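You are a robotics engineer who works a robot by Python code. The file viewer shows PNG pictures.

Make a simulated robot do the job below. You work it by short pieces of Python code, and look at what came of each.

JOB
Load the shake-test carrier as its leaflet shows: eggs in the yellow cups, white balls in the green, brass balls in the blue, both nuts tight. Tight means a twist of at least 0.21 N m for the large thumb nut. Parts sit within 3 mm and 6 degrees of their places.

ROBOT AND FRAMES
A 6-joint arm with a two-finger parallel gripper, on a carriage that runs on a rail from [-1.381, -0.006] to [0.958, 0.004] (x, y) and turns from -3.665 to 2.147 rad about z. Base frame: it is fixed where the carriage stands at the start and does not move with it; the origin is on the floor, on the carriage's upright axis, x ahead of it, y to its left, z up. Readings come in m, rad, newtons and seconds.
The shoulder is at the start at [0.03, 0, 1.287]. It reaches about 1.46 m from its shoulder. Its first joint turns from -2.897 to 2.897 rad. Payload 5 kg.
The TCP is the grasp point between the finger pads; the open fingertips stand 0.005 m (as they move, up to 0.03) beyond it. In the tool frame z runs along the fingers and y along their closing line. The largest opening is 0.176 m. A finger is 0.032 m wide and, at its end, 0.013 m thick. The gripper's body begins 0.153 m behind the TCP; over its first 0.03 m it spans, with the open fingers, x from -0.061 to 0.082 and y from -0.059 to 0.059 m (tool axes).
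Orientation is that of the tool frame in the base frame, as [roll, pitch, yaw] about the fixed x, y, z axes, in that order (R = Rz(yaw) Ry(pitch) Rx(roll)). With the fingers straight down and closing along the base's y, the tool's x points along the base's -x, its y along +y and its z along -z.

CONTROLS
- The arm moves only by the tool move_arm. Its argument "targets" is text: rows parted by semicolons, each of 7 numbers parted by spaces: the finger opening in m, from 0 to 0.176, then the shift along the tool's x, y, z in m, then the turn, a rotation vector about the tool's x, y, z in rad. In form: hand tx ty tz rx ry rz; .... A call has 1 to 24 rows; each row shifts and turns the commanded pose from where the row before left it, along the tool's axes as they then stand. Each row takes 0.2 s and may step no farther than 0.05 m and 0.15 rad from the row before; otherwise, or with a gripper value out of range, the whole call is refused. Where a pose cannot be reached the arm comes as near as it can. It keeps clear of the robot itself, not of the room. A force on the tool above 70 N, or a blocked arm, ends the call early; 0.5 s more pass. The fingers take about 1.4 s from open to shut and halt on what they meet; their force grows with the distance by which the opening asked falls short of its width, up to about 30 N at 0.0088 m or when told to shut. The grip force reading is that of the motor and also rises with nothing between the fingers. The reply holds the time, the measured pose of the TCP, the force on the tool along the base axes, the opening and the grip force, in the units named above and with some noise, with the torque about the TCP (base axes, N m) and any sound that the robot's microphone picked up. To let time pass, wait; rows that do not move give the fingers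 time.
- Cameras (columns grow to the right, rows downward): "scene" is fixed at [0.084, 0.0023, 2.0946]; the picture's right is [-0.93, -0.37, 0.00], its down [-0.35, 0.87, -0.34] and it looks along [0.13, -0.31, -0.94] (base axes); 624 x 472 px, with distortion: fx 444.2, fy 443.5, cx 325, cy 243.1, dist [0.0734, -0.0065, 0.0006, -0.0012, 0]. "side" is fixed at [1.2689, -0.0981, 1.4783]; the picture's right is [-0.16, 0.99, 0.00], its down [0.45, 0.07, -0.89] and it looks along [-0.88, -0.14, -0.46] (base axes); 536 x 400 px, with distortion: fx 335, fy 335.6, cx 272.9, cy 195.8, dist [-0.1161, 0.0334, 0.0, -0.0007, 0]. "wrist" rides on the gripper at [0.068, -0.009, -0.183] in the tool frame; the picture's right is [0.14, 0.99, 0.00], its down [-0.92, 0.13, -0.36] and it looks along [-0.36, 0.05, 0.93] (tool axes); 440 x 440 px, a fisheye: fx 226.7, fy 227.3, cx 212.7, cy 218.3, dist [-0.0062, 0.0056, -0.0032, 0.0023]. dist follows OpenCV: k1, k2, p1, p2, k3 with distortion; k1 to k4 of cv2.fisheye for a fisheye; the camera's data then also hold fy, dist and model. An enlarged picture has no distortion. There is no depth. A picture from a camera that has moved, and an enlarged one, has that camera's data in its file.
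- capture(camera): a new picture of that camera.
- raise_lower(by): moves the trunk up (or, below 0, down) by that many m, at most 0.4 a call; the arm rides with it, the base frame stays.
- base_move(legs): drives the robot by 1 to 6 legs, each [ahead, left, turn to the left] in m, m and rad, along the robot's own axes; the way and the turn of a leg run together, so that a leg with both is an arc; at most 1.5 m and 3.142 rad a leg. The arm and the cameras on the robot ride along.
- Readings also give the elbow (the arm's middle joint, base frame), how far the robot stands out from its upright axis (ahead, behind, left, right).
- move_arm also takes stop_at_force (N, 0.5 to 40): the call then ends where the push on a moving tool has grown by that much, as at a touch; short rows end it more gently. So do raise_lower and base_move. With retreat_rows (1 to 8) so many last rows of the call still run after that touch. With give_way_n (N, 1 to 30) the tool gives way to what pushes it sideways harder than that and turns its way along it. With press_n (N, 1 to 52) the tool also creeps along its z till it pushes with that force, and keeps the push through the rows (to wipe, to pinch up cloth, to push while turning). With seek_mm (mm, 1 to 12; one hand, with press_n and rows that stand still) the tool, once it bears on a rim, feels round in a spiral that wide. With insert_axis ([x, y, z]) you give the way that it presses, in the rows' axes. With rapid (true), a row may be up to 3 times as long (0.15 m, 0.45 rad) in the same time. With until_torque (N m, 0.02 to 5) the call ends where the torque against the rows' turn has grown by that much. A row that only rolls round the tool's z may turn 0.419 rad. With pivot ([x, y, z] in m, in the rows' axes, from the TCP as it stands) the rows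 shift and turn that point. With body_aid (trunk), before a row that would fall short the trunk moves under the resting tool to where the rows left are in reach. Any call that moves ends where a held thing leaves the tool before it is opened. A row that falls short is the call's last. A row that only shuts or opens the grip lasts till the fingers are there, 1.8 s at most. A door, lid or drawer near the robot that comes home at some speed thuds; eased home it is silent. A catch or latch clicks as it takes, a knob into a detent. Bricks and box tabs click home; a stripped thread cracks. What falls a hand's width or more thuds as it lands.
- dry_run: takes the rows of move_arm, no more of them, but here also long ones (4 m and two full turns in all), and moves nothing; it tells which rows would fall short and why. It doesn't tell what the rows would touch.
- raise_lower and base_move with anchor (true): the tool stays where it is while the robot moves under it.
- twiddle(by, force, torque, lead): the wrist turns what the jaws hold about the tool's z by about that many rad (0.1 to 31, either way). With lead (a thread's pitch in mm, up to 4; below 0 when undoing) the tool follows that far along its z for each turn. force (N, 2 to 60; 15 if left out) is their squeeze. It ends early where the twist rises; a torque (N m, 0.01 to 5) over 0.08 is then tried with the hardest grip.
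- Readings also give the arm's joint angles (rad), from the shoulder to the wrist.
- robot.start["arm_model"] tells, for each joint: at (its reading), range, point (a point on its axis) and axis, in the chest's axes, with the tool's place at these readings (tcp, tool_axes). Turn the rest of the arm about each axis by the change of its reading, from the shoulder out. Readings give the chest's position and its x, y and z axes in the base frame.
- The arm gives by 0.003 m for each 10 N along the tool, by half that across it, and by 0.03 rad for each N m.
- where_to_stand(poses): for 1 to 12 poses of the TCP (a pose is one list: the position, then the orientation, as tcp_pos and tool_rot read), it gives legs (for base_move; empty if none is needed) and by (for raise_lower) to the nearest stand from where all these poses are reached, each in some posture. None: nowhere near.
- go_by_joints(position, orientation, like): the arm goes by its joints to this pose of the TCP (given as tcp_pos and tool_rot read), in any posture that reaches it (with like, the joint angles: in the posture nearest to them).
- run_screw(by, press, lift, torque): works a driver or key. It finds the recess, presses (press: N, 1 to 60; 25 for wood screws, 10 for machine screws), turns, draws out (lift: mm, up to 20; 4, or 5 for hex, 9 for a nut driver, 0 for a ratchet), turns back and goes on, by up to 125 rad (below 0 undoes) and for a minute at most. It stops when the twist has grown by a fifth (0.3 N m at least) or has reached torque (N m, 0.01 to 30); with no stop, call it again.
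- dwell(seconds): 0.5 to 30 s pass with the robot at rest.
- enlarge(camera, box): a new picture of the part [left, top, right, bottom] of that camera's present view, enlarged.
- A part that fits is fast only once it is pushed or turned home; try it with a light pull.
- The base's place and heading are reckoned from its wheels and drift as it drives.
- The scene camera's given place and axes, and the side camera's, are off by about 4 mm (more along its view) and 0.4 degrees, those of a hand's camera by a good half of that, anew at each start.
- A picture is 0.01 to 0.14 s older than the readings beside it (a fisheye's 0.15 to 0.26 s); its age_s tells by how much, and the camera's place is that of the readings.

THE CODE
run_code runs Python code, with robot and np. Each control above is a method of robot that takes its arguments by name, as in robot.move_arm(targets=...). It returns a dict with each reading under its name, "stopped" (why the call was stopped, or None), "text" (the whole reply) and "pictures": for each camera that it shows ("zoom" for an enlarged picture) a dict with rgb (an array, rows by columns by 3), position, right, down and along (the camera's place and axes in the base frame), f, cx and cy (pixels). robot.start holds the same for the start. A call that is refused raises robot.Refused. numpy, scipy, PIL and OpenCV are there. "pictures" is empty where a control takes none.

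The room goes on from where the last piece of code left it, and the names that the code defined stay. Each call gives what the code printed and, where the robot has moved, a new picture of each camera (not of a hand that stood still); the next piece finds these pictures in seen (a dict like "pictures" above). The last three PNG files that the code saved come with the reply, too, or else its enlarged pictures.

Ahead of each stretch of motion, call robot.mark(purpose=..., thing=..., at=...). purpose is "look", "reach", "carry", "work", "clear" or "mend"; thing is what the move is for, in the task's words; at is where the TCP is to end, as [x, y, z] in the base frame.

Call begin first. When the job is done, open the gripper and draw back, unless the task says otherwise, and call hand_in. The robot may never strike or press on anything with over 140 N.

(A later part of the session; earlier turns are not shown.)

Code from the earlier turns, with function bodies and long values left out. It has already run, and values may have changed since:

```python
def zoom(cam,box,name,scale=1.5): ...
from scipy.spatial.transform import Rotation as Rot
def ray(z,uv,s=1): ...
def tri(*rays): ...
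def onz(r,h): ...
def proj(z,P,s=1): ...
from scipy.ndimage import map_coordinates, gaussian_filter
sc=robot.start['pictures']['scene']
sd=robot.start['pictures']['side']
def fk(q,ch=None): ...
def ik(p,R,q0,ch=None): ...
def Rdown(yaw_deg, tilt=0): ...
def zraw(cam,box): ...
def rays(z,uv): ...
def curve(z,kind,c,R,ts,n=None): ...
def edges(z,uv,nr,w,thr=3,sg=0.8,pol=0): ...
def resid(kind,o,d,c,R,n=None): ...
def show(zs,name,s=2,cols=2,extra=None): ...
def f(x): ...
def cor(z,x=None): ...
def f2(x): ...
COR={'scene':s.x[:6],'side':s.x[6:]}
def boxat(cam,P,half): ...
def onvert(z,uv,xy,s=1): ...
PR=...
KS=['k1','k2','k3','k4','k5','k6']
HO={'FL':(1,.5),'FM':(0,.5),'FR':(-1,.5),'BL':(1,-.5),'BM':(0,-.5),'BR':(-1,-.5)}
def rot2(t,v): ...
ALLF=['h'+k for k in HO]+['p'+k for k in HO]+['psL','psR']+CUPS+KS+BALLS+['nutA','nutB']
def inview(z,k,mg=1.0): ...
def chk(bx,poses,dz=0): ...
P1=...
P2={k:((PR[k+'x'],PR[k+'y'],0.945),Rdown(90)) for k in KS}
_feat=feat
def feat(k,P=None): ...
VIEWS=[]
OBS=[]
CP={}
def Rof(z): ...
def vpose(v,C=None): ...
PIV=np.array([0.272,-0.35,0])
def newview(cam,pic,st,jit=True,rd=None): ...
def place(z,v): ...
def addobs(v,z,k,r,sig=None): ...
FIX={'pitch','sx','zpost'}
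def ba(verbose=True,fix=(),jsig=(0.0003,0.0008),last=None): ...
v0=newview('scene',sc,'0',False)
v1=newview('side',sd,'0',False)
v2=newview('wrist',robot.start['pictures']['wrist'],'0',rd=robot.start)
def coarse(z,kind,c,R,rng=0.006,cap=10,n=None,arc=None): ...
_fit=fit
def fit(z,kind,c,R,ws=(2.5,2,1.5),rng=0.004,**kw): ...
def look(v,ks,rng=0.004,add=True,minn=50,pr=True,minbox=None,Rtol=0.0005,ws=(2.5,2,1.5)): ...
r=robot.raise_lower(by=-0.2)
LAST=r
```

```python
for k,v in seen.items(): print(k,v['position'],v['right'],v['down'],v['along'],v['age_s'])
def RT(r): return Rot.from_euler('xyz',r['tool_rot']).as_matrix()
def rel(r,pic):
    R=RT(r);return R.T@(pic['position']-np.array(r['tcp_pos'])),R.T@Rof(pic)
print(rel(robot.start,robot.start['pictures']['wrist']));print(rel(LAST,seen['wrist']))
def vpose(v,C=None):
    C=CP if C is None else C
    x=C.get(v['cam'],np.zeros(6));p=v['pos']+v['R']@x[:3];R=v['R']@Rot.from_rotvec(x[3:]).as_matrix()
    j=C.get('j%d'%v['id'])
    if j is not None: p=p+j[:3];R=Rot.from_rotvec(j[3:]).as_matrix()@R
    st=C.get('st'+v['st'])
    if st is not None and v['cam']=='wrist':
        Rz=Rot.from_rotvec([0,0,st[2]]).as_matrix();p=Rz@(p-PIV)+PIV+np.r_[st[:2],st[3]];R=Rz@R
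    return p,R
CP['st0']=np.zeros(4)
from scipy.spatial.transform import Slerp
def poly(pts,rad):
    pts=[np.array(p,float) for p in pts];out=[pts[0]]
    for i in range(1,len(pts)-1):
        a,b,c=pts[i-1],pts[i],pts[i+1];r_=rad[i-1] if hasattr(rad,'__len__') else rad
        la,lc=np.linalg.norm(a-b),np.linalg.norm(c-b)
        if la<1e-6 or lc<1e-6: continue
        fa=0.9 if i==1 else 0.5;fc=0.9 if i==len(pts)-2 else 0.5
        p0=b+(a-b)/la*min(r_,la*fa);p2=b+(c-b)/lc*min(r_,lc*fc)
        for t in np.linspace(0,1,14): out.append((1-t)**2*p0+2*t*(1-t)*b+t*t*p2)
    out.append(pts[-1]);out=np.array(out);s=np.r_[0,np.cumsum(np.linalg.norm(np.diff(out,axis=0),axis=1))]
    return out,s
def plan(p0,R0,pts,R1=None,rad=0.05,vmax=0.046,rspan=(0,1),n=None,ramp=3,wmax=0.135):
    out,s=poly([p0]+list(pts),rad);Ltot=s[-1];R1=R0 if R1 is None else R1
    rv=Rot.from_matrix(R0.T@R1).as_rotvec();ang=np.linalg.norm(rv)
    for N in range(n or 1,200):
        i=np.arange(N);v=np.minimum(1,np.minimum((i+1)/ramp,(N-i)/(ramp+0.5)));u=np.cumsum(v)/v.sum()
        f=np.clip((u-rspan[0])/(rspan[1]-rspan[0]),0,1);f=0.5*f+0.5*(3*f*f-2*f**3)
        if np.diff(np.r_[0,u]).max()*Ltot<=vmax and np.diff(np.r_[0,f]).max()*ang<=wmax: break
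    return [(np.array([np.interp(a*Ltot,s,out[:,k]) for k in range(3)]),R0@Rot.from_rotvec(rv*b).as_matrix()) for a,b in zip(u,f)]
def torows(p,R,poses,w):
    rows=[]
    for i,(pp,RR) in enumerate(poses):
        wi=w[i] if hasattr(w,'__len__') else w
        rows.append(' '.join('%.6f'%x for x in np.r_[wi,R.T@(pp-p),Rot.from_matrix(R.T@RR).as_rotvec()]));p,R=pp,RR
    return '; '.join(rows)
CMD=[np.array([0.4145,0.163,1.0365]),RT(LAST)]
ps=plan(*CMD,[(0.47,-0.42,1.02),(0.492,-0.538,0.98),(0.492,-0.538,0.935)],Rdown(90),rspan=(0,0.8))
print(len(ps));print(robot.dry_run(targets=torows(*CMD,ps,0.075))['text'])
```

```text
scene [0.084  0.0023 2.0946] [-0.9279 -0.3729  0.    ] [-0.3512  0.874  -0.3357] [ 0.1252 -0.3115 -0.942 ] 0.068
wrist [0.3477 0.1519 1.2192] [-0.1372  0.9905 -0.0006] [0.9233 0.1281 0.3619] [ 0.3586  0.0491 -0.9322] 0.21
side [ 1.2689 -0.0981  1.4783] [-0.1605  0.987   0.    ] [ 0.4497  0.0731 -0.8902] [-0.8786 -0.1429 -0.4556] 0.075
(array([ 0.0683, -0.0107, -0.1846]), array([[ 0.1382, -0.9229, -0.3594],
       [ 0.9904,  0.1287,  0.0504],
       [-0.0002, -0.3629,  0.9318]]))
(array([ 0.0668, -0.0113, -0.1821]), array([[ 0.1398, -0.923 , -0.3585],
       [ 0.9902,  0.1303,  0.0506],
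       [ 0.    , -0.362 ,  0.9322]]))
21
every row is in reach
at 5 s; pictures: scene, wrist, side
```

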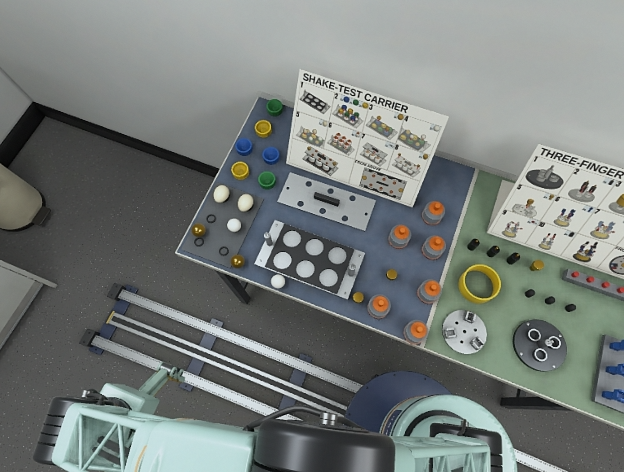

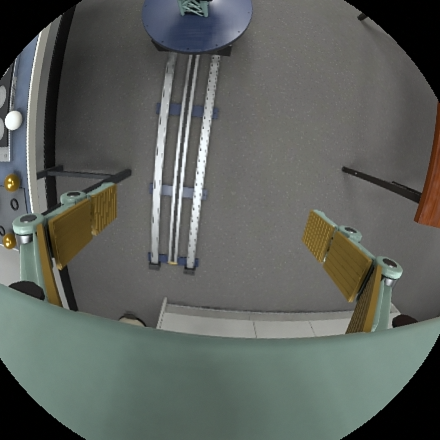

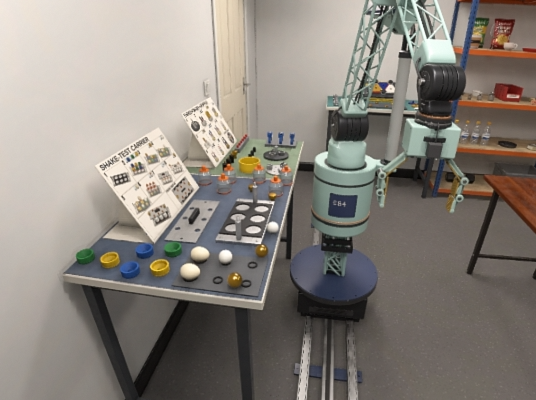

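```python
def wview(st='A'):
    pic=robot.capture(camera='wrist')['pictures']['wrist']
    return newview('wrist',pic,st,rd=dict(LAST,cmd=[CMD[0].copy(),CMD[1].copy()]))
v=wview();look(v,['w2','br2','br1','w1','hFL','hFM','hFR'],rng=0.006,minbox=20)
LOG=[]
def brief(r):
    print('t',r['time_s'],'tcp',r['tcp_pos'],'rot',r['tool_rot'],'F',r['force'],'M',r['moment'],'w',r['gripper_width'],'gf',r['gripper_force'],'stop',r['stopped'])
    std=('time_s','tcp_pos','tool_rot','force:','moment','gripper_','joint angles','elbow','trunk travel','robot x','stands out','chest')
    for l in r['text'].split('\n'):
        if not l.startswith(std): print('   >',l)
def run(poses,w,**kw):
    global LAST
    for i in range(0,len(poses),24):
        ch=poses[i:i+24];ww=w[i:i+24] if hasattr(w,'__len__') else w
        r=robot.move_arm(targets=torows(CMD[0],CMD[1],ch,ww),**kw);LAST=r;brief(r)
        if r['stopped']:
            CMD[0]=np.array(r['tcp_pos']);CMD[1]=RT(r);LOG.append((r,None));break
        CMD[0],CMD[1]=ch[-1][0].copy(),ch[-1][1].copy();LOG.append((r,[CMD[0].copy(),CMD[1].copy()]))
        print('   meas-cmd mm',np.round((np.array(r['tcp_pos'])-CMD[0])*1000,1),'mrad',np.round(Rot.from_matrix(RT(r)@CMD[1].T).as_rotvec()*1000,1),'q',r['joint angles'])
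    return r
robot.mark(purpose='reach',thing='green cup',at=[0.492,-0.538,0.885])
r=run(ps,0.075)
v=wview();print(rel(r,v['pic']))
look(v,['G_near','Y_near','B_in','hFL','hBL','hFM','hBM','psL','pFL','pBL','w1','br2','w2'],rng=0.005);show(look.zs,'a.png',s=1,cols=4)
ba(jsig=(0.0008,0.001))
```

```text
wrist w2 [0.7  0.17] R 19.95 90 0.06 
wrist br2 [ 0.68 -0.26] R 19.88 82 0.18 
wrist br1 [0.9  0.14] R 19.82 74 0.23 
wrist hFR [ 0.52 -0.23] R 26.34 85 0.07 
t 10.4 tcp [0.4942, -0.5375, 0.9362] rot [3.138, -0.002, 1.571] F [-0.1, 0.0, 0.5] M [-0.02, 0.02, 0.02] w 0.0745 gf 0.1 stop None
   > joints allow a turn about the tool's z of: [2.094, -3.84]
   meas-cmd mm [2.2 0.5 1.2] mrad [ 2.  -3.6  0.2] q [0.644, 0.785, 0.0, 1.431, 0.0, 0.927, 0.925]
(array([ 0.0669, -0.0085, -0.1816]), array([[ 0.1379, -0.9224, -0.3608],
       [ 0.9904,  0.1299,  0.0465],
       [ 0.004 , -0.3637,  0.9315]]))
wrist G_near [0.63 0.27] R 26.09 90 0.15 
wrist Y_near [1.22 0.25] R 26.13 56 0.18 
wrist B_in [ 0.95 -0.39] R 26.15 90 0.15 
wrist hFL [0.42 1.24] R 26.51 74 0.17 
wrist hBL [0.21 1.16] R 26.57 84 0.18 
wrist hFM [0.29 1.09] R 26.55 85 0.08 
wrist hBM [0.08 1.11] R 26.6 87 0.13 
wrist psL [0.23 0.32] R 4.78 88 0.2 
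wrist pFL [0.12 0.45] R 9.82 90 0.05 
wrist pBL [-0.05  0.19] R 9.77 50 0.18 
wrist w1 [0.81 1.23] R 19.98 90 0.09 
rms 0.24 outliers []
{'cx': (0.2718, 0.001), 'cy': (-0.3536, 0.0009), 'cth': (0.0058, 0.0029), 'zh': (0.8671, 0.0021), 'zcup': (0.8715, 0.0021)}
scene [ 0.677  -3.2481 -3.3355  2.8407  1.8289  3.5145] sd [2.14 2.07 2.   1.4  1.68 2.35]
side [ 1.0267  0.4052  1.6216 -0.3351 -3.0411 -2.638 ] sd [2.87 2.05 1.5  0.81 2.24 1.29]
wrist [ 1.5866  0.4589  1.7624  1.2075 -1.2192 -0.3858] sd [1.1  1.31 1.93 1.39 1.49 2.32]
j2 [ 0.0056  0.0055 -0.0573 -0.0032  0.0301 -0.0002] sd [0.8  0.8  0.71 0.91 0.96 0.99]
st0 [ 0.8738  0.8597 -0.1825 -0.0081] sd [1.49 1.68 2.   0.3 ]
j3 [-0.0094  0.1492  0.0663  0.009  -0.2667 -0.1579] sd [0.78 0.77 0.64 0.93 0.93 0.92]
j4 [ 0.0213 -0.0898 -0.1602  0.3002  0.0956  0.1531] sd [0.78 0.77 0.66 0.94 0.93 0.92]
at 10 s; pictures: scene, wrist, side, a.png
```

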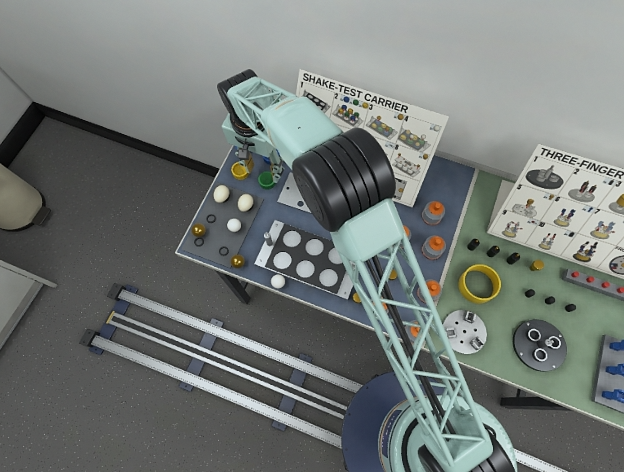

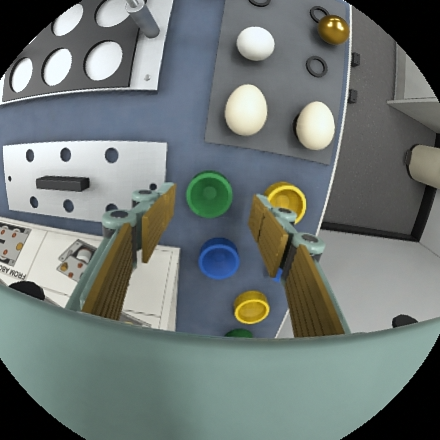

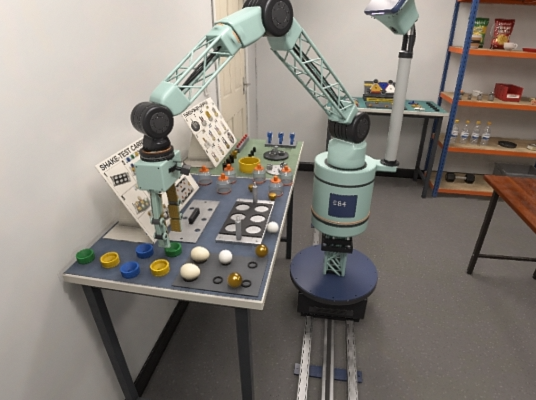

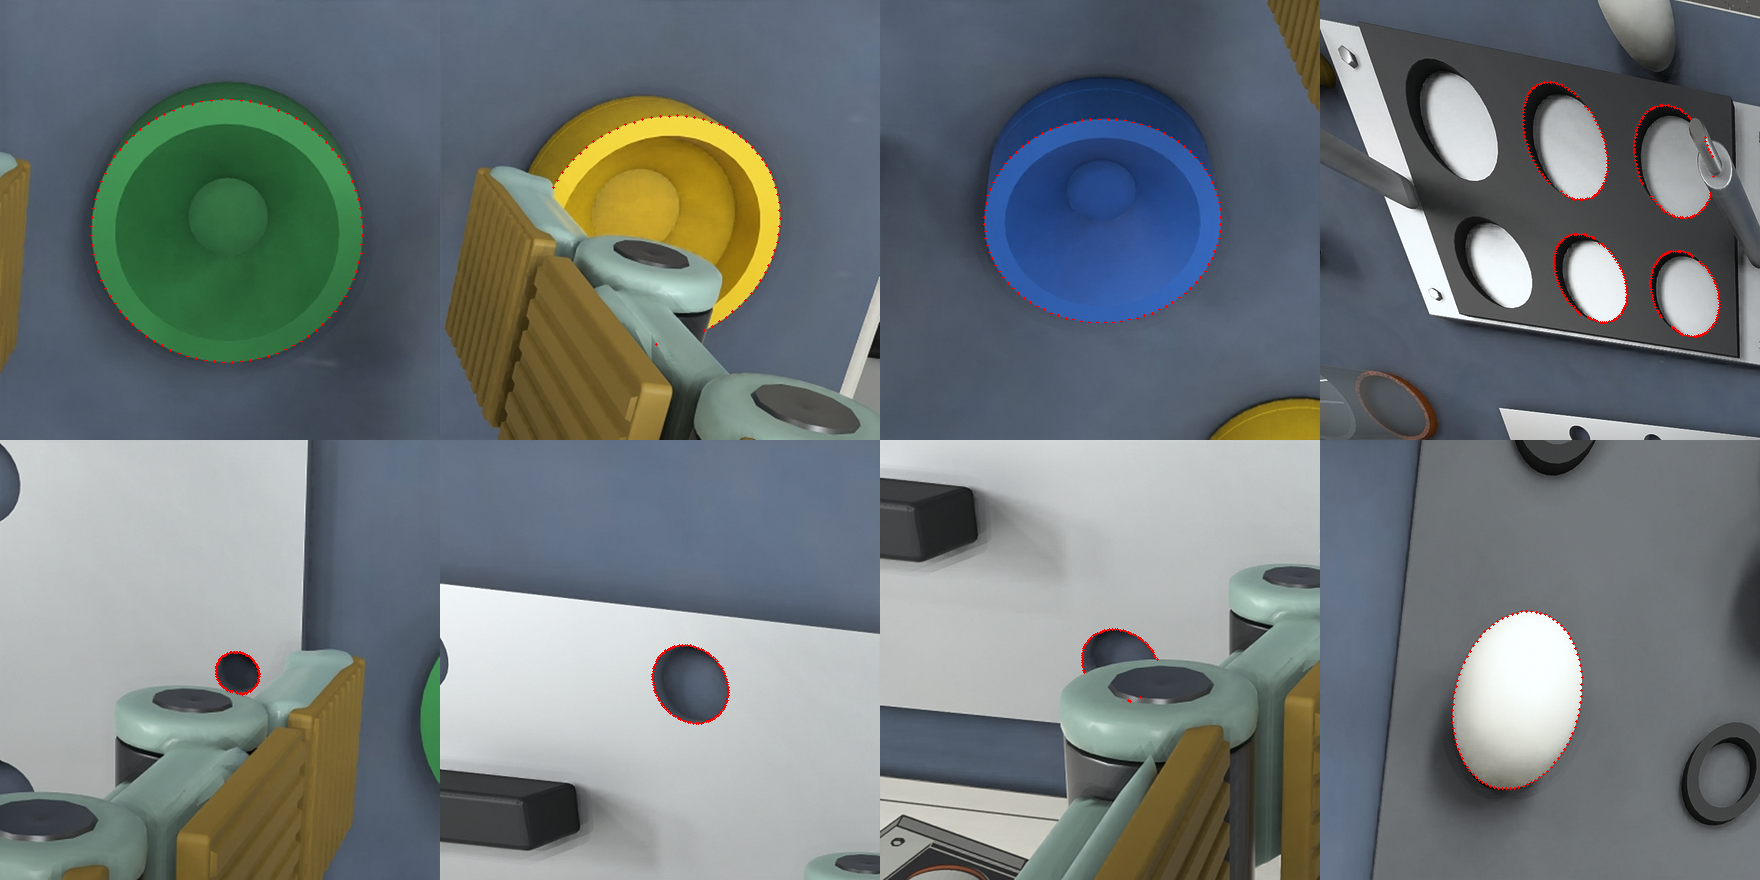

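```python
vs=VIEWS[1];vc=VIEWS[0];vw=VIEWS[-1]
za=place(zraw('side',boxat('side',(0.494,-0.538,0.925),30)),vs)
zb=place(zraw('wrist',[130,165,230,265]),vw);zc=place(zraw('wrist',[215,175,315,275]),vw)
zd=place(zraw('scene',boxat('scene',(0.494,-0.538,0.92),35)),vc)
show(za,'a.png',s=2);show([zb,zc],'b.png',s=2);show(zd,'c.png',s=2)
```

```text
at 10 s; pictures: a.png, b.png, c.png
```

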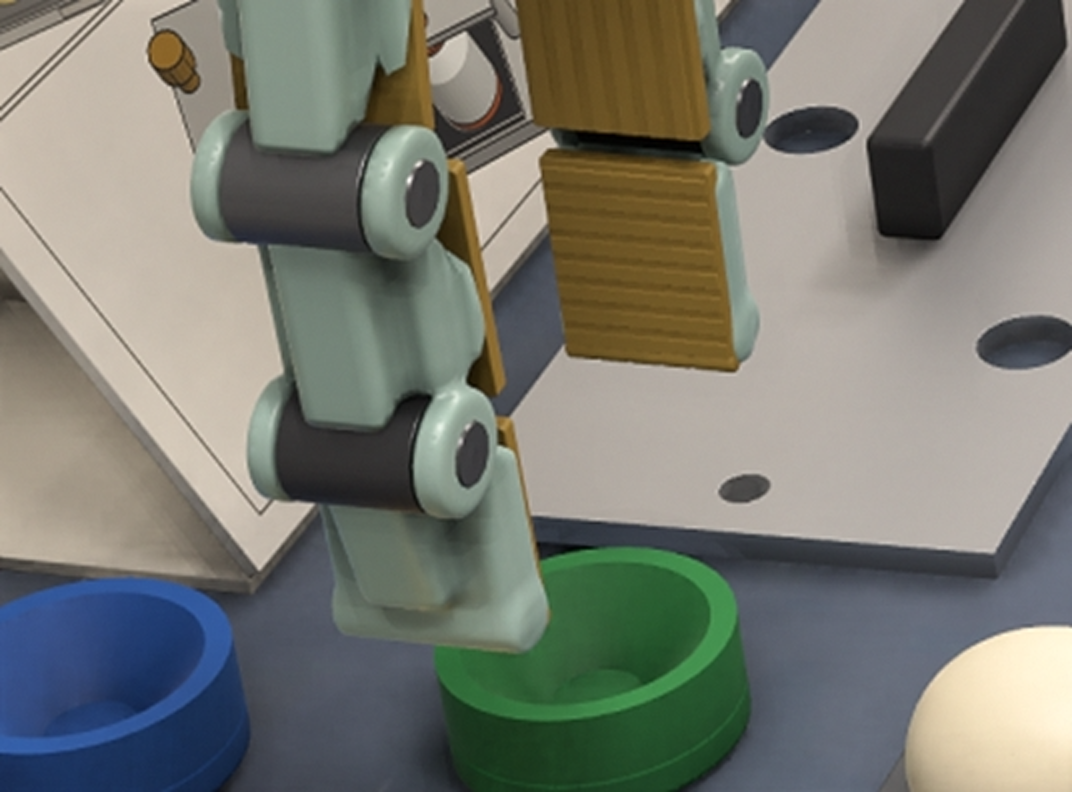

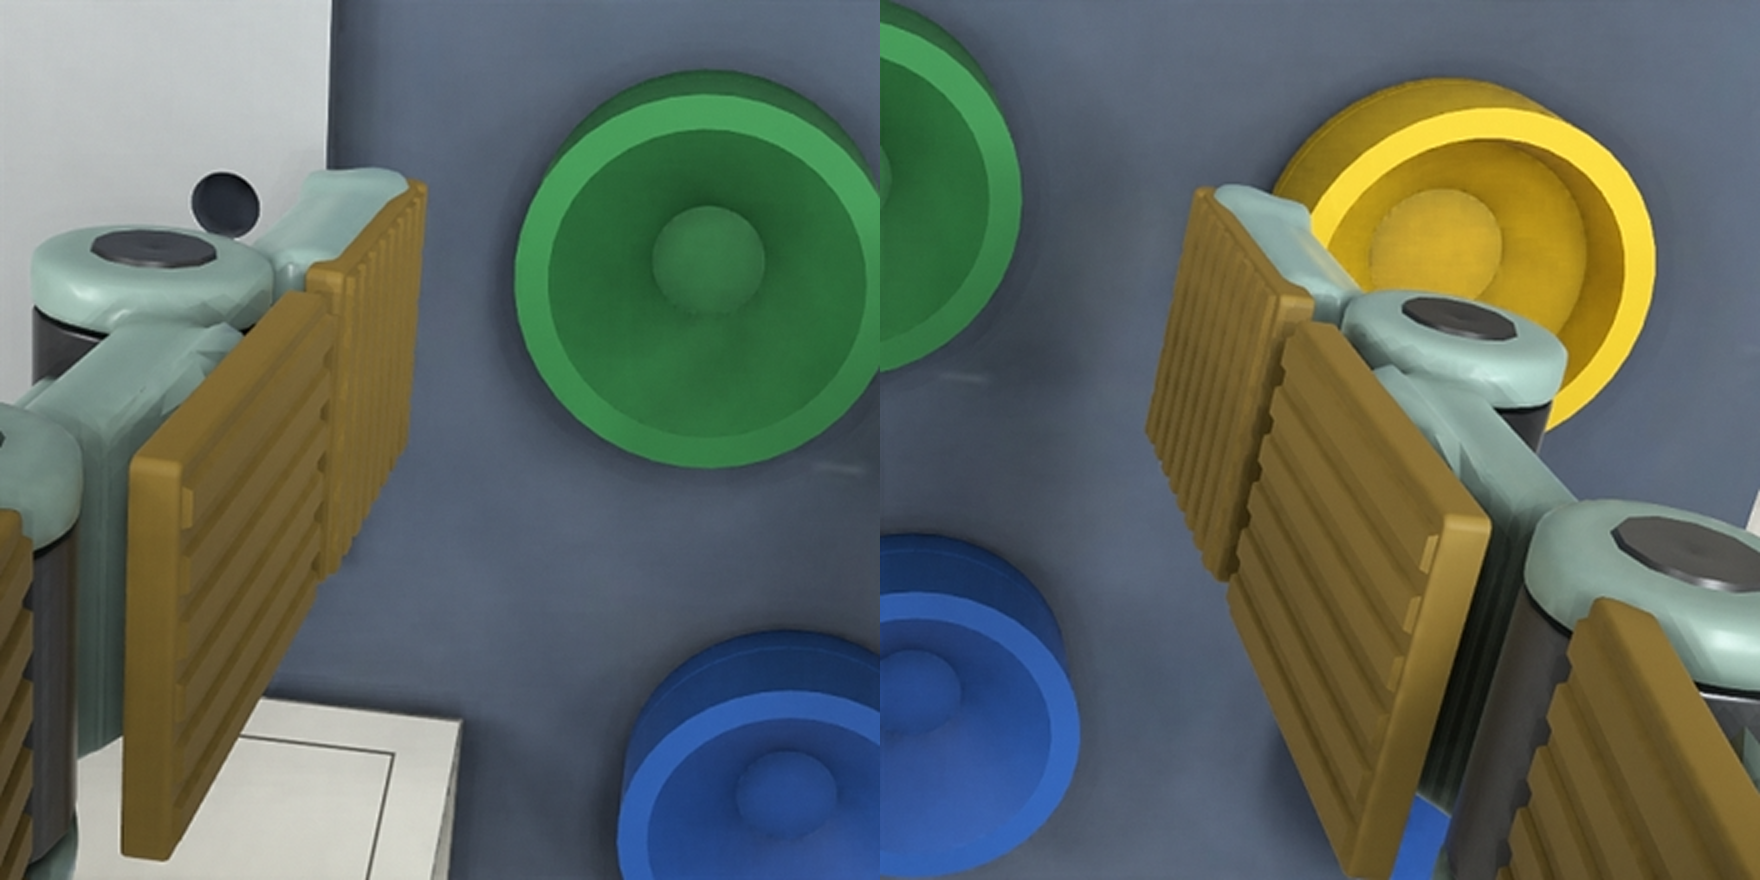

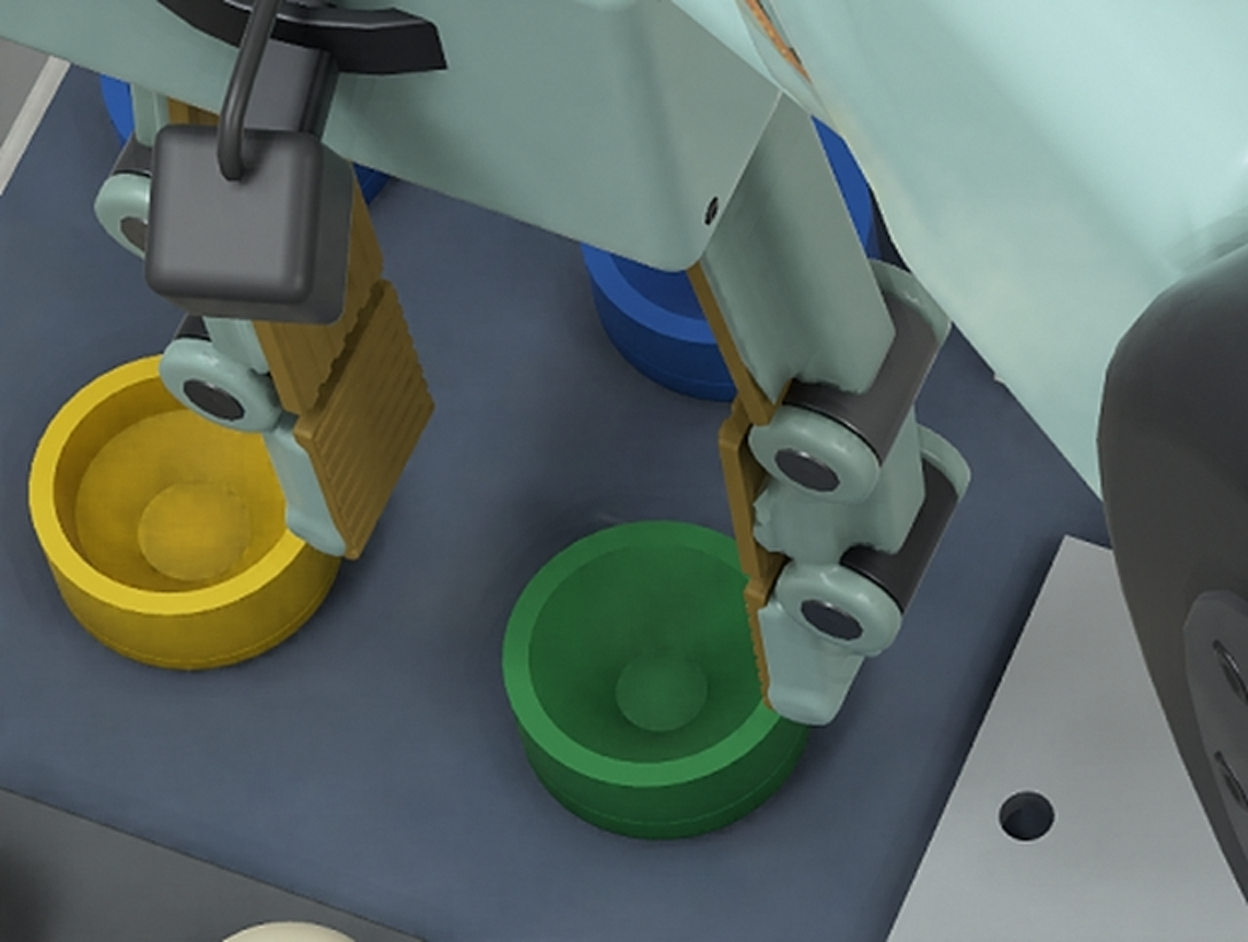

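```python
T={'Ltip+':[(zb,(427,184)),(za,(738,371)),(zd,(767,707))],'Ltip-':[(zb,(409,447)),(za,(567,354))],'Ltop+':[(zb,(337,268)),(za,(712,167)),(zd,(748,592))],
'Rtip+':[(zc,(317,189)),(zd,(356,559))],'Rtip-':[(zc,(266,433)),(zd,(435,406))],'Rtop+':[(zc,(400,295)),(zd,(307,428))]}
TP={}
for k,l in T.items():
    TP[k],e=tri(*[ray(z,uv,2) for z,uv in l]);print(k,TP[k],e)
mid=np.mean([TP[k] for k in ['Ltip+','Ltip-','Rtip+','Rtip-']],0);print('mid',mid,'cmd',CMD[0],'meas',LAST['tcp_pos'])
p,Rc=vpose(vw);print(p,vw['pos'])
for v in VIEWS[2:]:
    print(rel(v['rd'],v['pic'])[0],Rot.from_matrix(rel(v['rd'],v['pic'])[1]@rel(VIEWS[2]['rd'],VIEWS[2]['pic'])[1].T).as_rotvec())
print(feat('G_near'))
```

```text
Ltip+ [ 0.4582 -0.5223  0.9063] [0.0006, 0.0008, 0.0003]
Ltip- [ 0.4589 -0.5541  0.907 ] [0.0004, 0.0004]
Ltop+ [ 0.4564 -0.5218  0.9481] [0.0002, 0.0003, 0.0005]
Rtip+ [ 0.5341 -0.5224  0.9068] [0.0002, 0.0002]
Rtip- [ 0.5342 -0.5544  0.9065] [0.0002, 0.0002]
Rtop+ [ 0.532  -0.5187  0.9586] [0.0002, 0.0002]
mid [ 0.4963 -0.5383  0.9066] cmd [ 0.492 -0.538  0.935] meas [0.4942, -0.5375, 0.9362]
[ 0.4867 -0.4719  1.1163] [ 0.485  -0.471   1.1179]
[ 0.0683 -0.0107 -0.1846] [0. 0. 0.]
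[ 0.0668 -0.0113 -0.1821] [ 0.0004  0.0009 -0.0016]
[ 0.0669 -0.0085 -0.1816] [ 0.0041 -0.0014  0.0003]
('c', array([ 0.4922, -0.5401,  0.8715]), 0.026)
at 10 s; pictures: none, as the robot has not moved
```

```python
MNT=Rot.from_matrix([rel(v['rd'],v['pic'])[1] for v in VIEWS[2:]]).mean().as_matrix()
MIDc=Rc.T@(mid-p)
def vtool(v):
    # fingertip midpoint (at 0.075 opening) and tool axes as seen through the wrist camera
    p,Rc=vpose(v);Rraw=Rc@Rot.from_rotvec(CP['wrist'][3:]).as_matrix().T
    return p+Rc@MIDc,Rraw@MNT.T
print(vtool(vw))
TIP=0.0296
def cmd_for(v,tip,R=None):
    # commanded TCP that brings the fingertip midpoint to tip, from the offset seen in view v
    m,Rv=vtool(v);c0,R0=v['rd']['cmd'];R=R0 if R is None else R
    return np.array(tip)-(m-(c0+R0[:,2]*TIP))-R[:,2]*TIP
def line(p1,n,R1=None,ease=True):
    p0,R0=CMD;R1=R0 if R1 is None else R1;rv=Rot.from_matrix(R0.T@R1).as_rotvec()
    u=np.arange(1,n+1)/n
    if ease: u=0.5*u+0.5*(3*u*u-2*u**3)
    return [(p0+(np.array(p1)-p0)*a,R0@Rot.from_rotvec(rv*a).as_matrix()) for a in u]
c=feat('G_near')[1];tgt=cmd_for(vw,[c[0],c[1],c[2]-0.0115]);print(tgt)
ps=plan(*CMD,[tgt+[0,0,0.025],tgt],rad=0.015,vmax=0.016)
r=run(ps+[ps[-1]],[0.068]*len(ps)+[0.046])
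v=wview();print(vtool(v)[0])
o=look(v,['G_near'],add=False);look(v,['Y_near','B_in','hFL','hBL','hFM','hBM','pFL','pFM','w1'])
ba(jsig=(0.0008,0.001));print(vtool(v)[0])
o=look(v,['G_near'],add=False)
za=place(zraw('side',boxat('side',(0.494,-0.538,0.88),36)),vs);show(look.zs+[za],'a.png',s=1.5)
```

```text
(array([ 0.4963, -0.5383,  0.9066]), array([[ 0.0004,  1.    ,  0.0009],
       [ 1.    , -0.0004,  0.001 ],
       [ 0.001 ,  0.0009, -1.    ]]))
[ 0.4879 -0.5398  0.8884]
t 12.5 tcp [0.487, -0.54, 0.8876] rot [3.14, -0.004, 1.571] F [-0.9, -0.5, 0.1] M [-0.01, 0.02, 0.01] w 0.0514 gf 15.5 stop None
   > joints allow a turn about the tool's z of: [2.094, -3.84]
   meas-cmd mm [-0.9 -0.2 -0.8] mrad [ 4.  -1.6  0.2] q [0.649, 0.822, 0.0, 1.464, 0.0, 0.857, 0.92]
[ 0.4913 -0.5394  0.8605]
wrist G_near [-1.14 -0.22] R 26.03 84 0.19 
wrist Y_near [ 0.01 -0.24] R 26.07 64 0.22 
wrist B_in [-0.29 -0.51] R 26.05 89 0.12 
wrist hBL [-0.85  0.31] R 26.61 84 0.12 
wrist hFM [-0.85  0.24] R 26.61 57 0.09 
wrist hBM [-1.01  0.27] R 26.64 86 0.07 
wrist pFL [-0.73 -0.1 ] R 9.81 90 0.06 
wrist pFM [-0.95 -0.04] R 9.79 90 0.04 
wrist w1 [-0.25  0.31] R 19.94 90 0.1 
rms 0.23 outliers []
{'cx': (0.2717, 0.0009), 'cy': (-0.3536, 0.0009), 'cth': (0.0058, 0.0028), 'zh': (0.8673, 0.0021), 'zcup': (0.8718, 0.0021)}
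scene [ 0.6514 -3.2051 -3.5215  2.8572  1.8957  3.5617] sd [2.11 2.   1.98 1.36 1.66 2.32]
side [ 1.0366  0.3042  1.644  -0.2314 -2.9796 -2.5583] sd [2.85 2.01 1.43 0.77 2.2  1.27]
wrist [ 1.7245  0.4322  1.8205  1.3861 -1.4848 -0.4643] sd [1.04 1.26 1.92 1.25 1.35 2.28]
j2 [ 0.0056  0.0056 -0.0315  0.0012  0.0328 -0.0005] sd [0.8  0.8  0.7  0.89 0.96 0.99]
st0 [ 0.8758  0.8737 -0.2116 -0.0044] sd [1.48 1.66 1.91 0.29]
j3 [-0.0154  0.1505  0.1527 -0.0467 -0.2941 -0.1802] sd [0.77 0.77 0.61 0.92 0.92 0.91]
j4 [-0.1448 -0.0796  0.0945  0.2348  0.0952  0.1046] sd [0.58 0.58 0.51 0.88 0.88 0.73]
j5 [ 0.1781 -0.0134 -0.3738  0.099  -0.0324  0.0696] sd [0.58 0.58 0.51 0.88 0.85 0.73]
[ 0.4916 -0.5393  0.8601]
wrist G_near [-0.75 -0.03] R 25.97 82 0.18
at 13 s; pictures: scene, wrist, side, a.png
```

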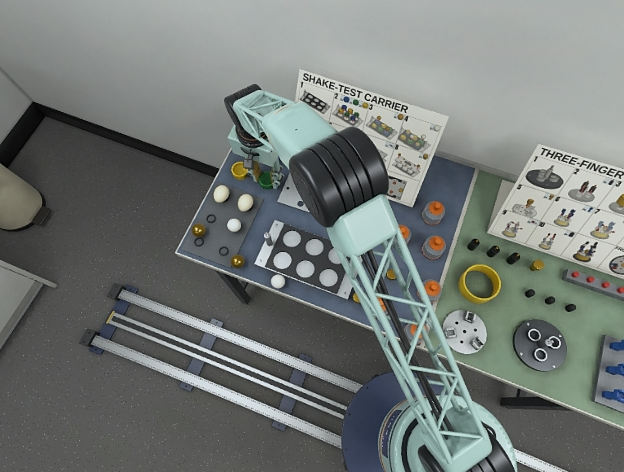

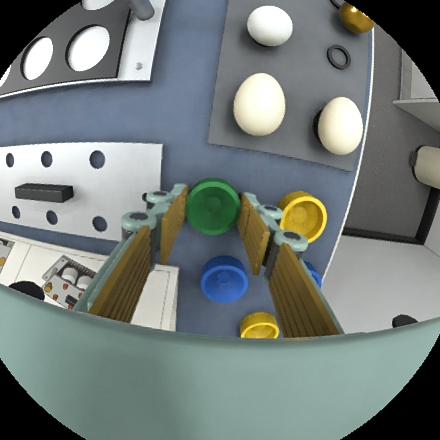

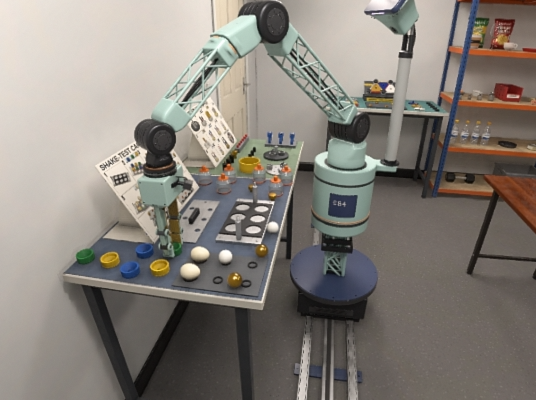

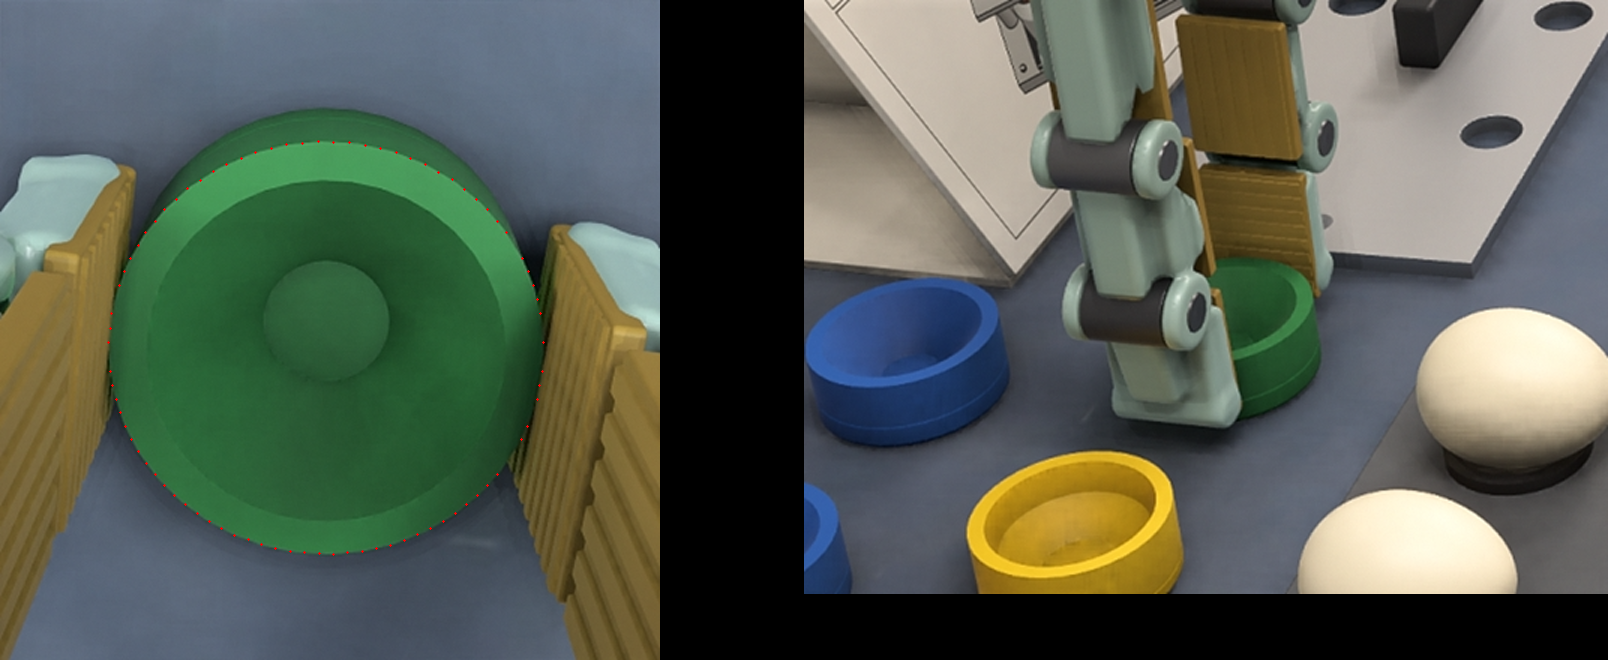

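```python
H={}
def hold(v,c,kind='c',R=0.026,n=None):
    p,Rc=vpose(v);H.update(c=Rc.T@(c-p),n=Rc.T@(np.array([0,0,1.]) if n is None else n),kind=kind,R=R)
def heldw(v):
    p,Rc=vpose(v);return p+Rc@H['c'],Rc@H['n']
def zoomon(v,kind,c,R,mg=1.3,n=None):
    full=place(v['pic'],v);Hh,Wd=full['rgb'].shape[:2]
    uv=proj(full,curve(full,kind,c,R*mg,np.linspace(0,6.28,16),n));m=(uv.min(0)+uv.max(0))/2;h=max(np.ptp(uv[:,0])/2,np.ptp(uv[:,1])/2*Wd/Hh,Wd/12)
    return place(zraw(v['cam'],[max(0,m[0]-h),max(0,m[1]-h*Hh/Wd),min(Wd,m[0]+h),min(Hh,m[1]+h*Hh/Wd)]),v)
def remeasure(v,rng=0.002,update=True,minn=45,**kw):
    c,n=heldw(v);z=zoomon(v,H['kind'],c,H['R'],n=n);r=fit(z,H['kind'],c,H['R'],rng=rng,n=n,**kw)
    print('held shift mm',np.round((r['c']-c)*1000,2),'R',round(r['R']*1000,2),r['n'],round(r['rms'],2),'axis',n)
    if update and r['n']>=minn: hold(v,r['c'],H['kind'],H['R'],n)
    remeasure.z=z;return heldw(v)[0]
def cmd_held(v,target,R=None):
    # commanded TCP that brings the held thing's reference point to target
    c,_=heldw(v);c0,R0=v['rd']['cmd'];R=R0 if R is None else R
    return np.array(target)-R@(R0.T@(c-c0))
hold(v,o['G_near']['c']);GONE={'G_near'}
h=feat('hBR')[1];ZC=PR['zcup']+0.011
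tgt=cmd_held(v,[h[0],h[1],ZC+0.013])
robot.mark(purpose='carry',thing='green cup',at=list(map(float,tgt-[0,0,0.013])))
ps=plan(*CMD,[CMD[0]+[0,0,0.065],np.r_[tgt[:2],CMD[0][2]+0.065],tgt],rad=0.04,vmax=0.04)
r=run(ps,0.046)
v=wview();look(v,['hFR','hFM','hBM','hBL','hFL','pFR','pBR','psR','pFM','k2','k5','nutA','nutB','w2'],rng=0.002);zs=look.zs
ba(jsig=(0.0006,0.0008),last=2);c=remeasure(v);print('cup-hole',(c-feat('hBR')[1])*1000)
za=place(zraw('side',boxat('side',c,30)),vs);show(zs+[remeasure.z,za],'a.png',s=1,cols=4)
```

```text
t 15.6 tcp [0.1997, -0.3897, 0.9131] rot [3.14, -0.002, 1.572] F [0.3, -0.2, -0.2] M [-0.04, -0.02, 0.03] w 0.0514 gf 15.8 stop None
   > joints allow a turn about the tool's z of: [2.094, -3.84]
   meas-cmd mm [ 3.3 -0.   0.7] mrad [ 2.  -1.6  1.2] q [0.747, 0.457, 0.0, 2.236, -0.002, 0.452, 0.824]
wrist hFR [-0.27 -1.19] R 26.38 65 0.39 
wrist hFM [-0.42 -1.29] R 26.58 85 0.37 
wrist hBM [ 0.   -1.35] R 26.62 57 0.35 
wrist hBL [-0.08 -1.18] R 26.62 86 0.3 
wrist hFL [-0.48 -1.1 ] R 26.59 86 0.24 
wrist pFR [-0.04 -1.91] R 9.79 90 0.06 
wrist pBR [ 0.11 -2.45] R 9.8 90 0.06 
wrist psR [-0.11 -2.24] R 4.77 90 0.05 
wrist pFM [ 0.05 -1.77] R 9.71 54 0.2 
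wrist k2 [-0.74 -2.56] R 21.09 51 0.22 
wrist k5 [-0.37 -1.5 ] R 20.86 81 0.08 
wrist nutA [-0.2  -1.84] R 14.43 88 0.35 
wrist nutB [-0.32 -1.39] R 14.18 74 0.44 
wrist w2 [-0.87 -1.34] R 19.87 90 0.1 
rms 0.33 outliers []
{'cx': (0.2717, 0.0007), 'cy': (-0.3536, 0.0007), 'cth': (0.0081, 0.0019), 'zh': (0.8675, 0.002), 'zcup': (0.8717, 0.002)}
scene [ 0.2497 -3.0306 -3.3545  3.1857  2.1201  1.2223] sd [1.71 1.74 1.95 1.14 1.34 1.63]
side [ 3.2895  0.5309  1.5561  0.153  -4.9941 -3.6045] sd [2.11 1.96 1.28 0.67 1.57 0.97]
wrist [ 1.9584  0.4177  1.6786  3.3709 -0.5094 -1.6485] sd [0.81 1.02 1.89 0.94 0.97 1.62]
st0 [ 1.2795  1.1293  0.355  -0.0146] sd [1.17 1.39 1.73 0.29]
j5 [ 0.1928 -0.1521 -0.3649 -0.2171  0.0127  0.4124] sd [0.39 0.4  0.33 0.72 0.69 0.55]
j6 [-0.0359  0.3511 -0.0165  1.0155 -0.375  -0.5761] sd [0.4  0.48 0.38 0.69 0.69 0.57]
held shift mm [ 0.02 -0.02  0.  ] R 25.97 85 0.28 axis [ 0.     -0.0005  1.    ]
cup-hole [ 0.8579 -0.4315 29.0356]
at 16 s; pictures: scene, wrist, side
```

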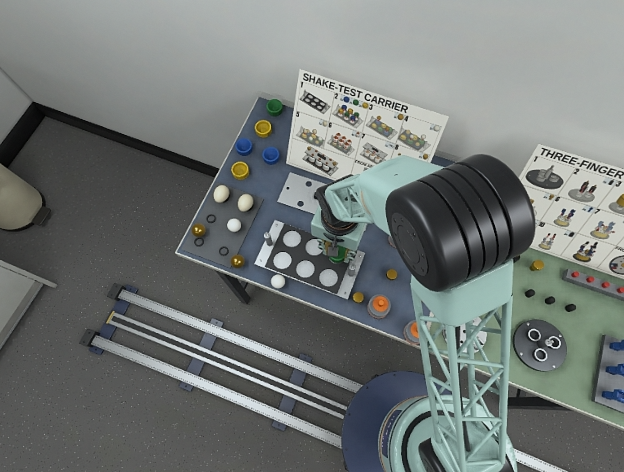

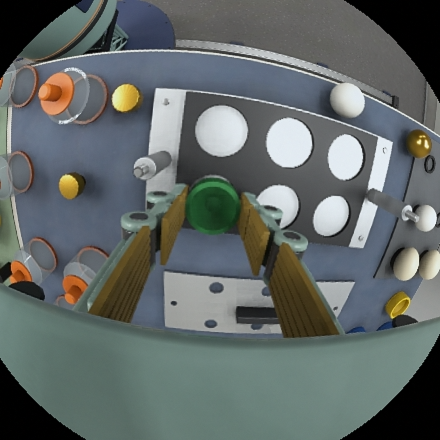

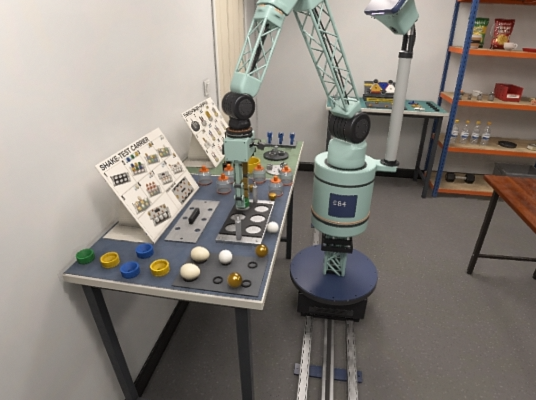

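```python
print([(o['k'],np.round(e,1).tolist()) for o,e in zip(OBS,ba.r) if o['v']==v['id']])
za=zoomon(vs,'c',c,0.04);zd=zoomon(vc,'c',c,0.04)
for z in (za,zd):
    r1=fit(z,'c',c,0.026,rng=0.001,freeR=False);print(z['cam'],(r1['c']-c)*1000,r1['n'])
    for k in ['hBR','hFR']:
        r1=fit(z,*feat(k),rng=0.001,freeR=False)
        if r1: print(k,(r1['c']-feat(k)[1])*1000,r1['n'])
show([za,zd,remeasure.z,zs[0]],'b.png',s=1.5)
```

```text
[('hFR', [0.6, -1.2]), ('hFM', [-1.0, 0.2]), ('hBM', [1.0, 0.6]), ('hBL', [0.0, -0.0]), ('hFL', [-0.8, -0.5]), ('pFR', [0.1, -0.0]), ('pBR', [-0.1, 0.6]), ('psR', [0.1, 0.0]), ('pFM', [-0.4, 0.1]), ('k2', [-0.3, 0.6]), ('k5', [0.2, 0.3]), ('nutA', [0.6, 0.2]), ('nutB', [0.0, -0.4]), ('w2', [-0.6, -0.3])]
side [1.0475 0.0775 0.    ] 49
hBR [ 0.1792 -0.2552  0.    ] 49
hFR [ 0.2593 -0.1752  0.    ] 86
scene [-0.1447 -0.0427  0.    ] 43
hBR [-0.0308 -0.4415  0.    ] 45
hFR [-0.0947 -0.4833  0.    ] 70
at 16 s; pictures: b.png
```

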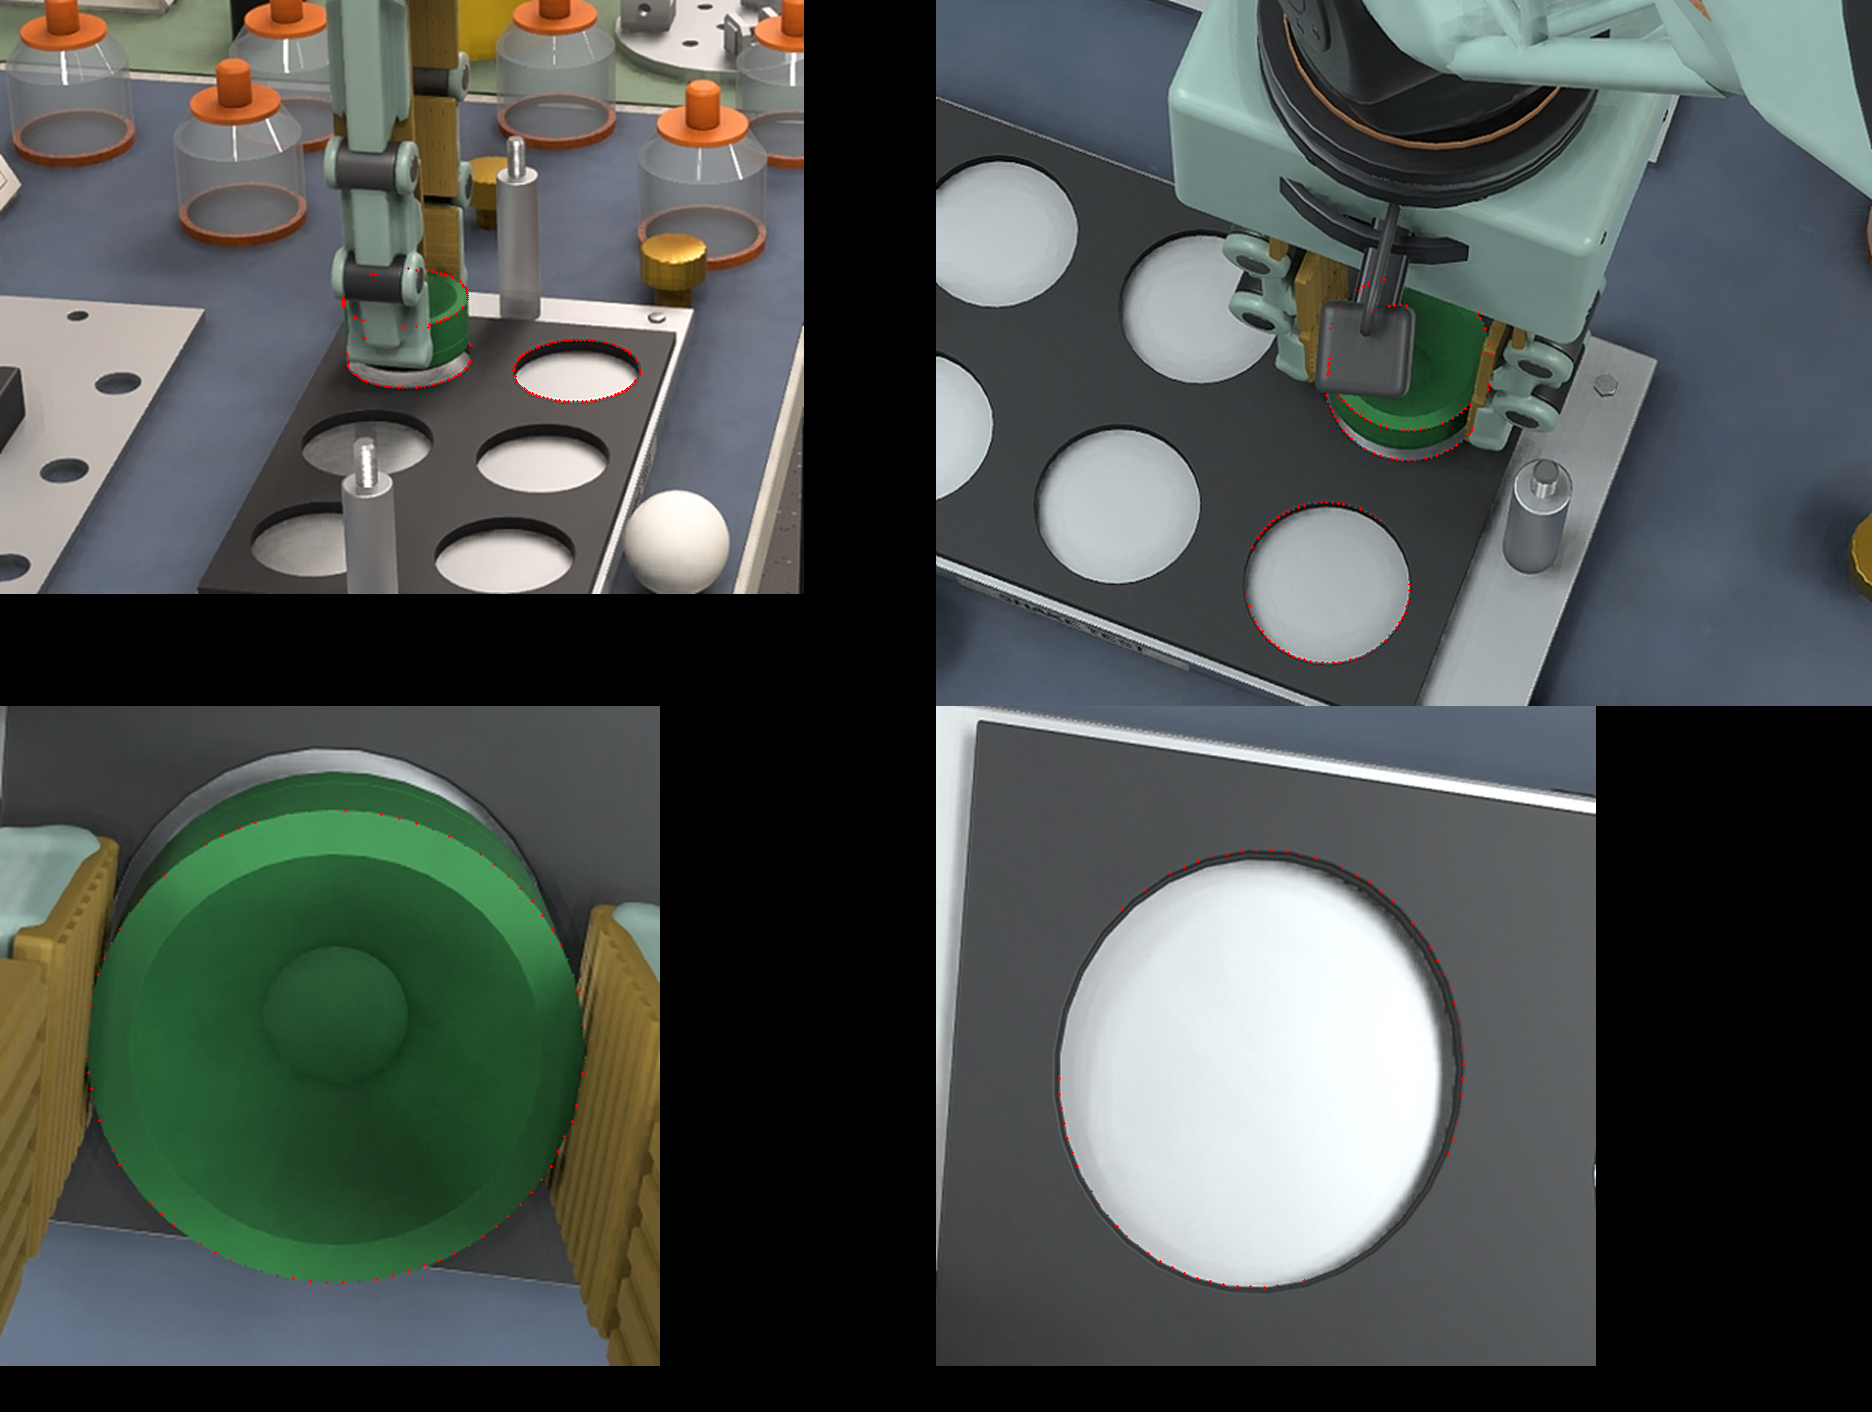

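```python
h=feat('hBR')[1];ZC=PR['zcup']+0.011
tgt=cmd_held(v,[h[0],h[1]-0.00015,ZC-0.001])
c0=CMD[0].copy()
ps=[(np.r_[tgt[:2],zz],CMD[1]) for zz in np.linspace(c0[2],tgt[2],6)[1:]]
r=run(ps,0.046,stop_at_force=8)
v=wview();look(v,['hFM','hBL','hFL','pFR','pBR','psR','k5','nutA','w2'],rng=0.002,pr=False)
ba(jsig=(0.0006,0.0008),verbose=False);c=remeasure(v);print('cup-hole',(c-feat('hBR')[1])*1000,c)
za=zoomon(vs,'c',c,0.04);show([remeasure.z,za],'a.png',s=1.5)
```

```text
t 17.3 tcp [0.1973, -0.3889, 0.901] rot [3.14, -0.004, 1.571] F [0.1, 0.7, 1.1] M [0.0, 0.02, 0.01] w 0.0514 gf 15.3 stop stopped in row 5: the force on the tool changed by as much as was asked; the commanded pose now lies on the row's line, as far along as the tool got
   > joints allow a turn about the tool's z of: [2.094, -3.84]
   > stopped in row 5: the force on the tool changed by as much as was asked; the commanded pose now lies on the row's line, as far along as the tool got
held shift mm [ 0.01 -0.03  0.  ] R 25.97 85 0.27 axis [ 0.0007 -0.0012  1.    ]
cup-hole [-0.4792 -0.3609 16.2566] [ 0.1995 -0.3905  0.884 ]
at 17 s; pictures: scene, wrist, side, a.png
```

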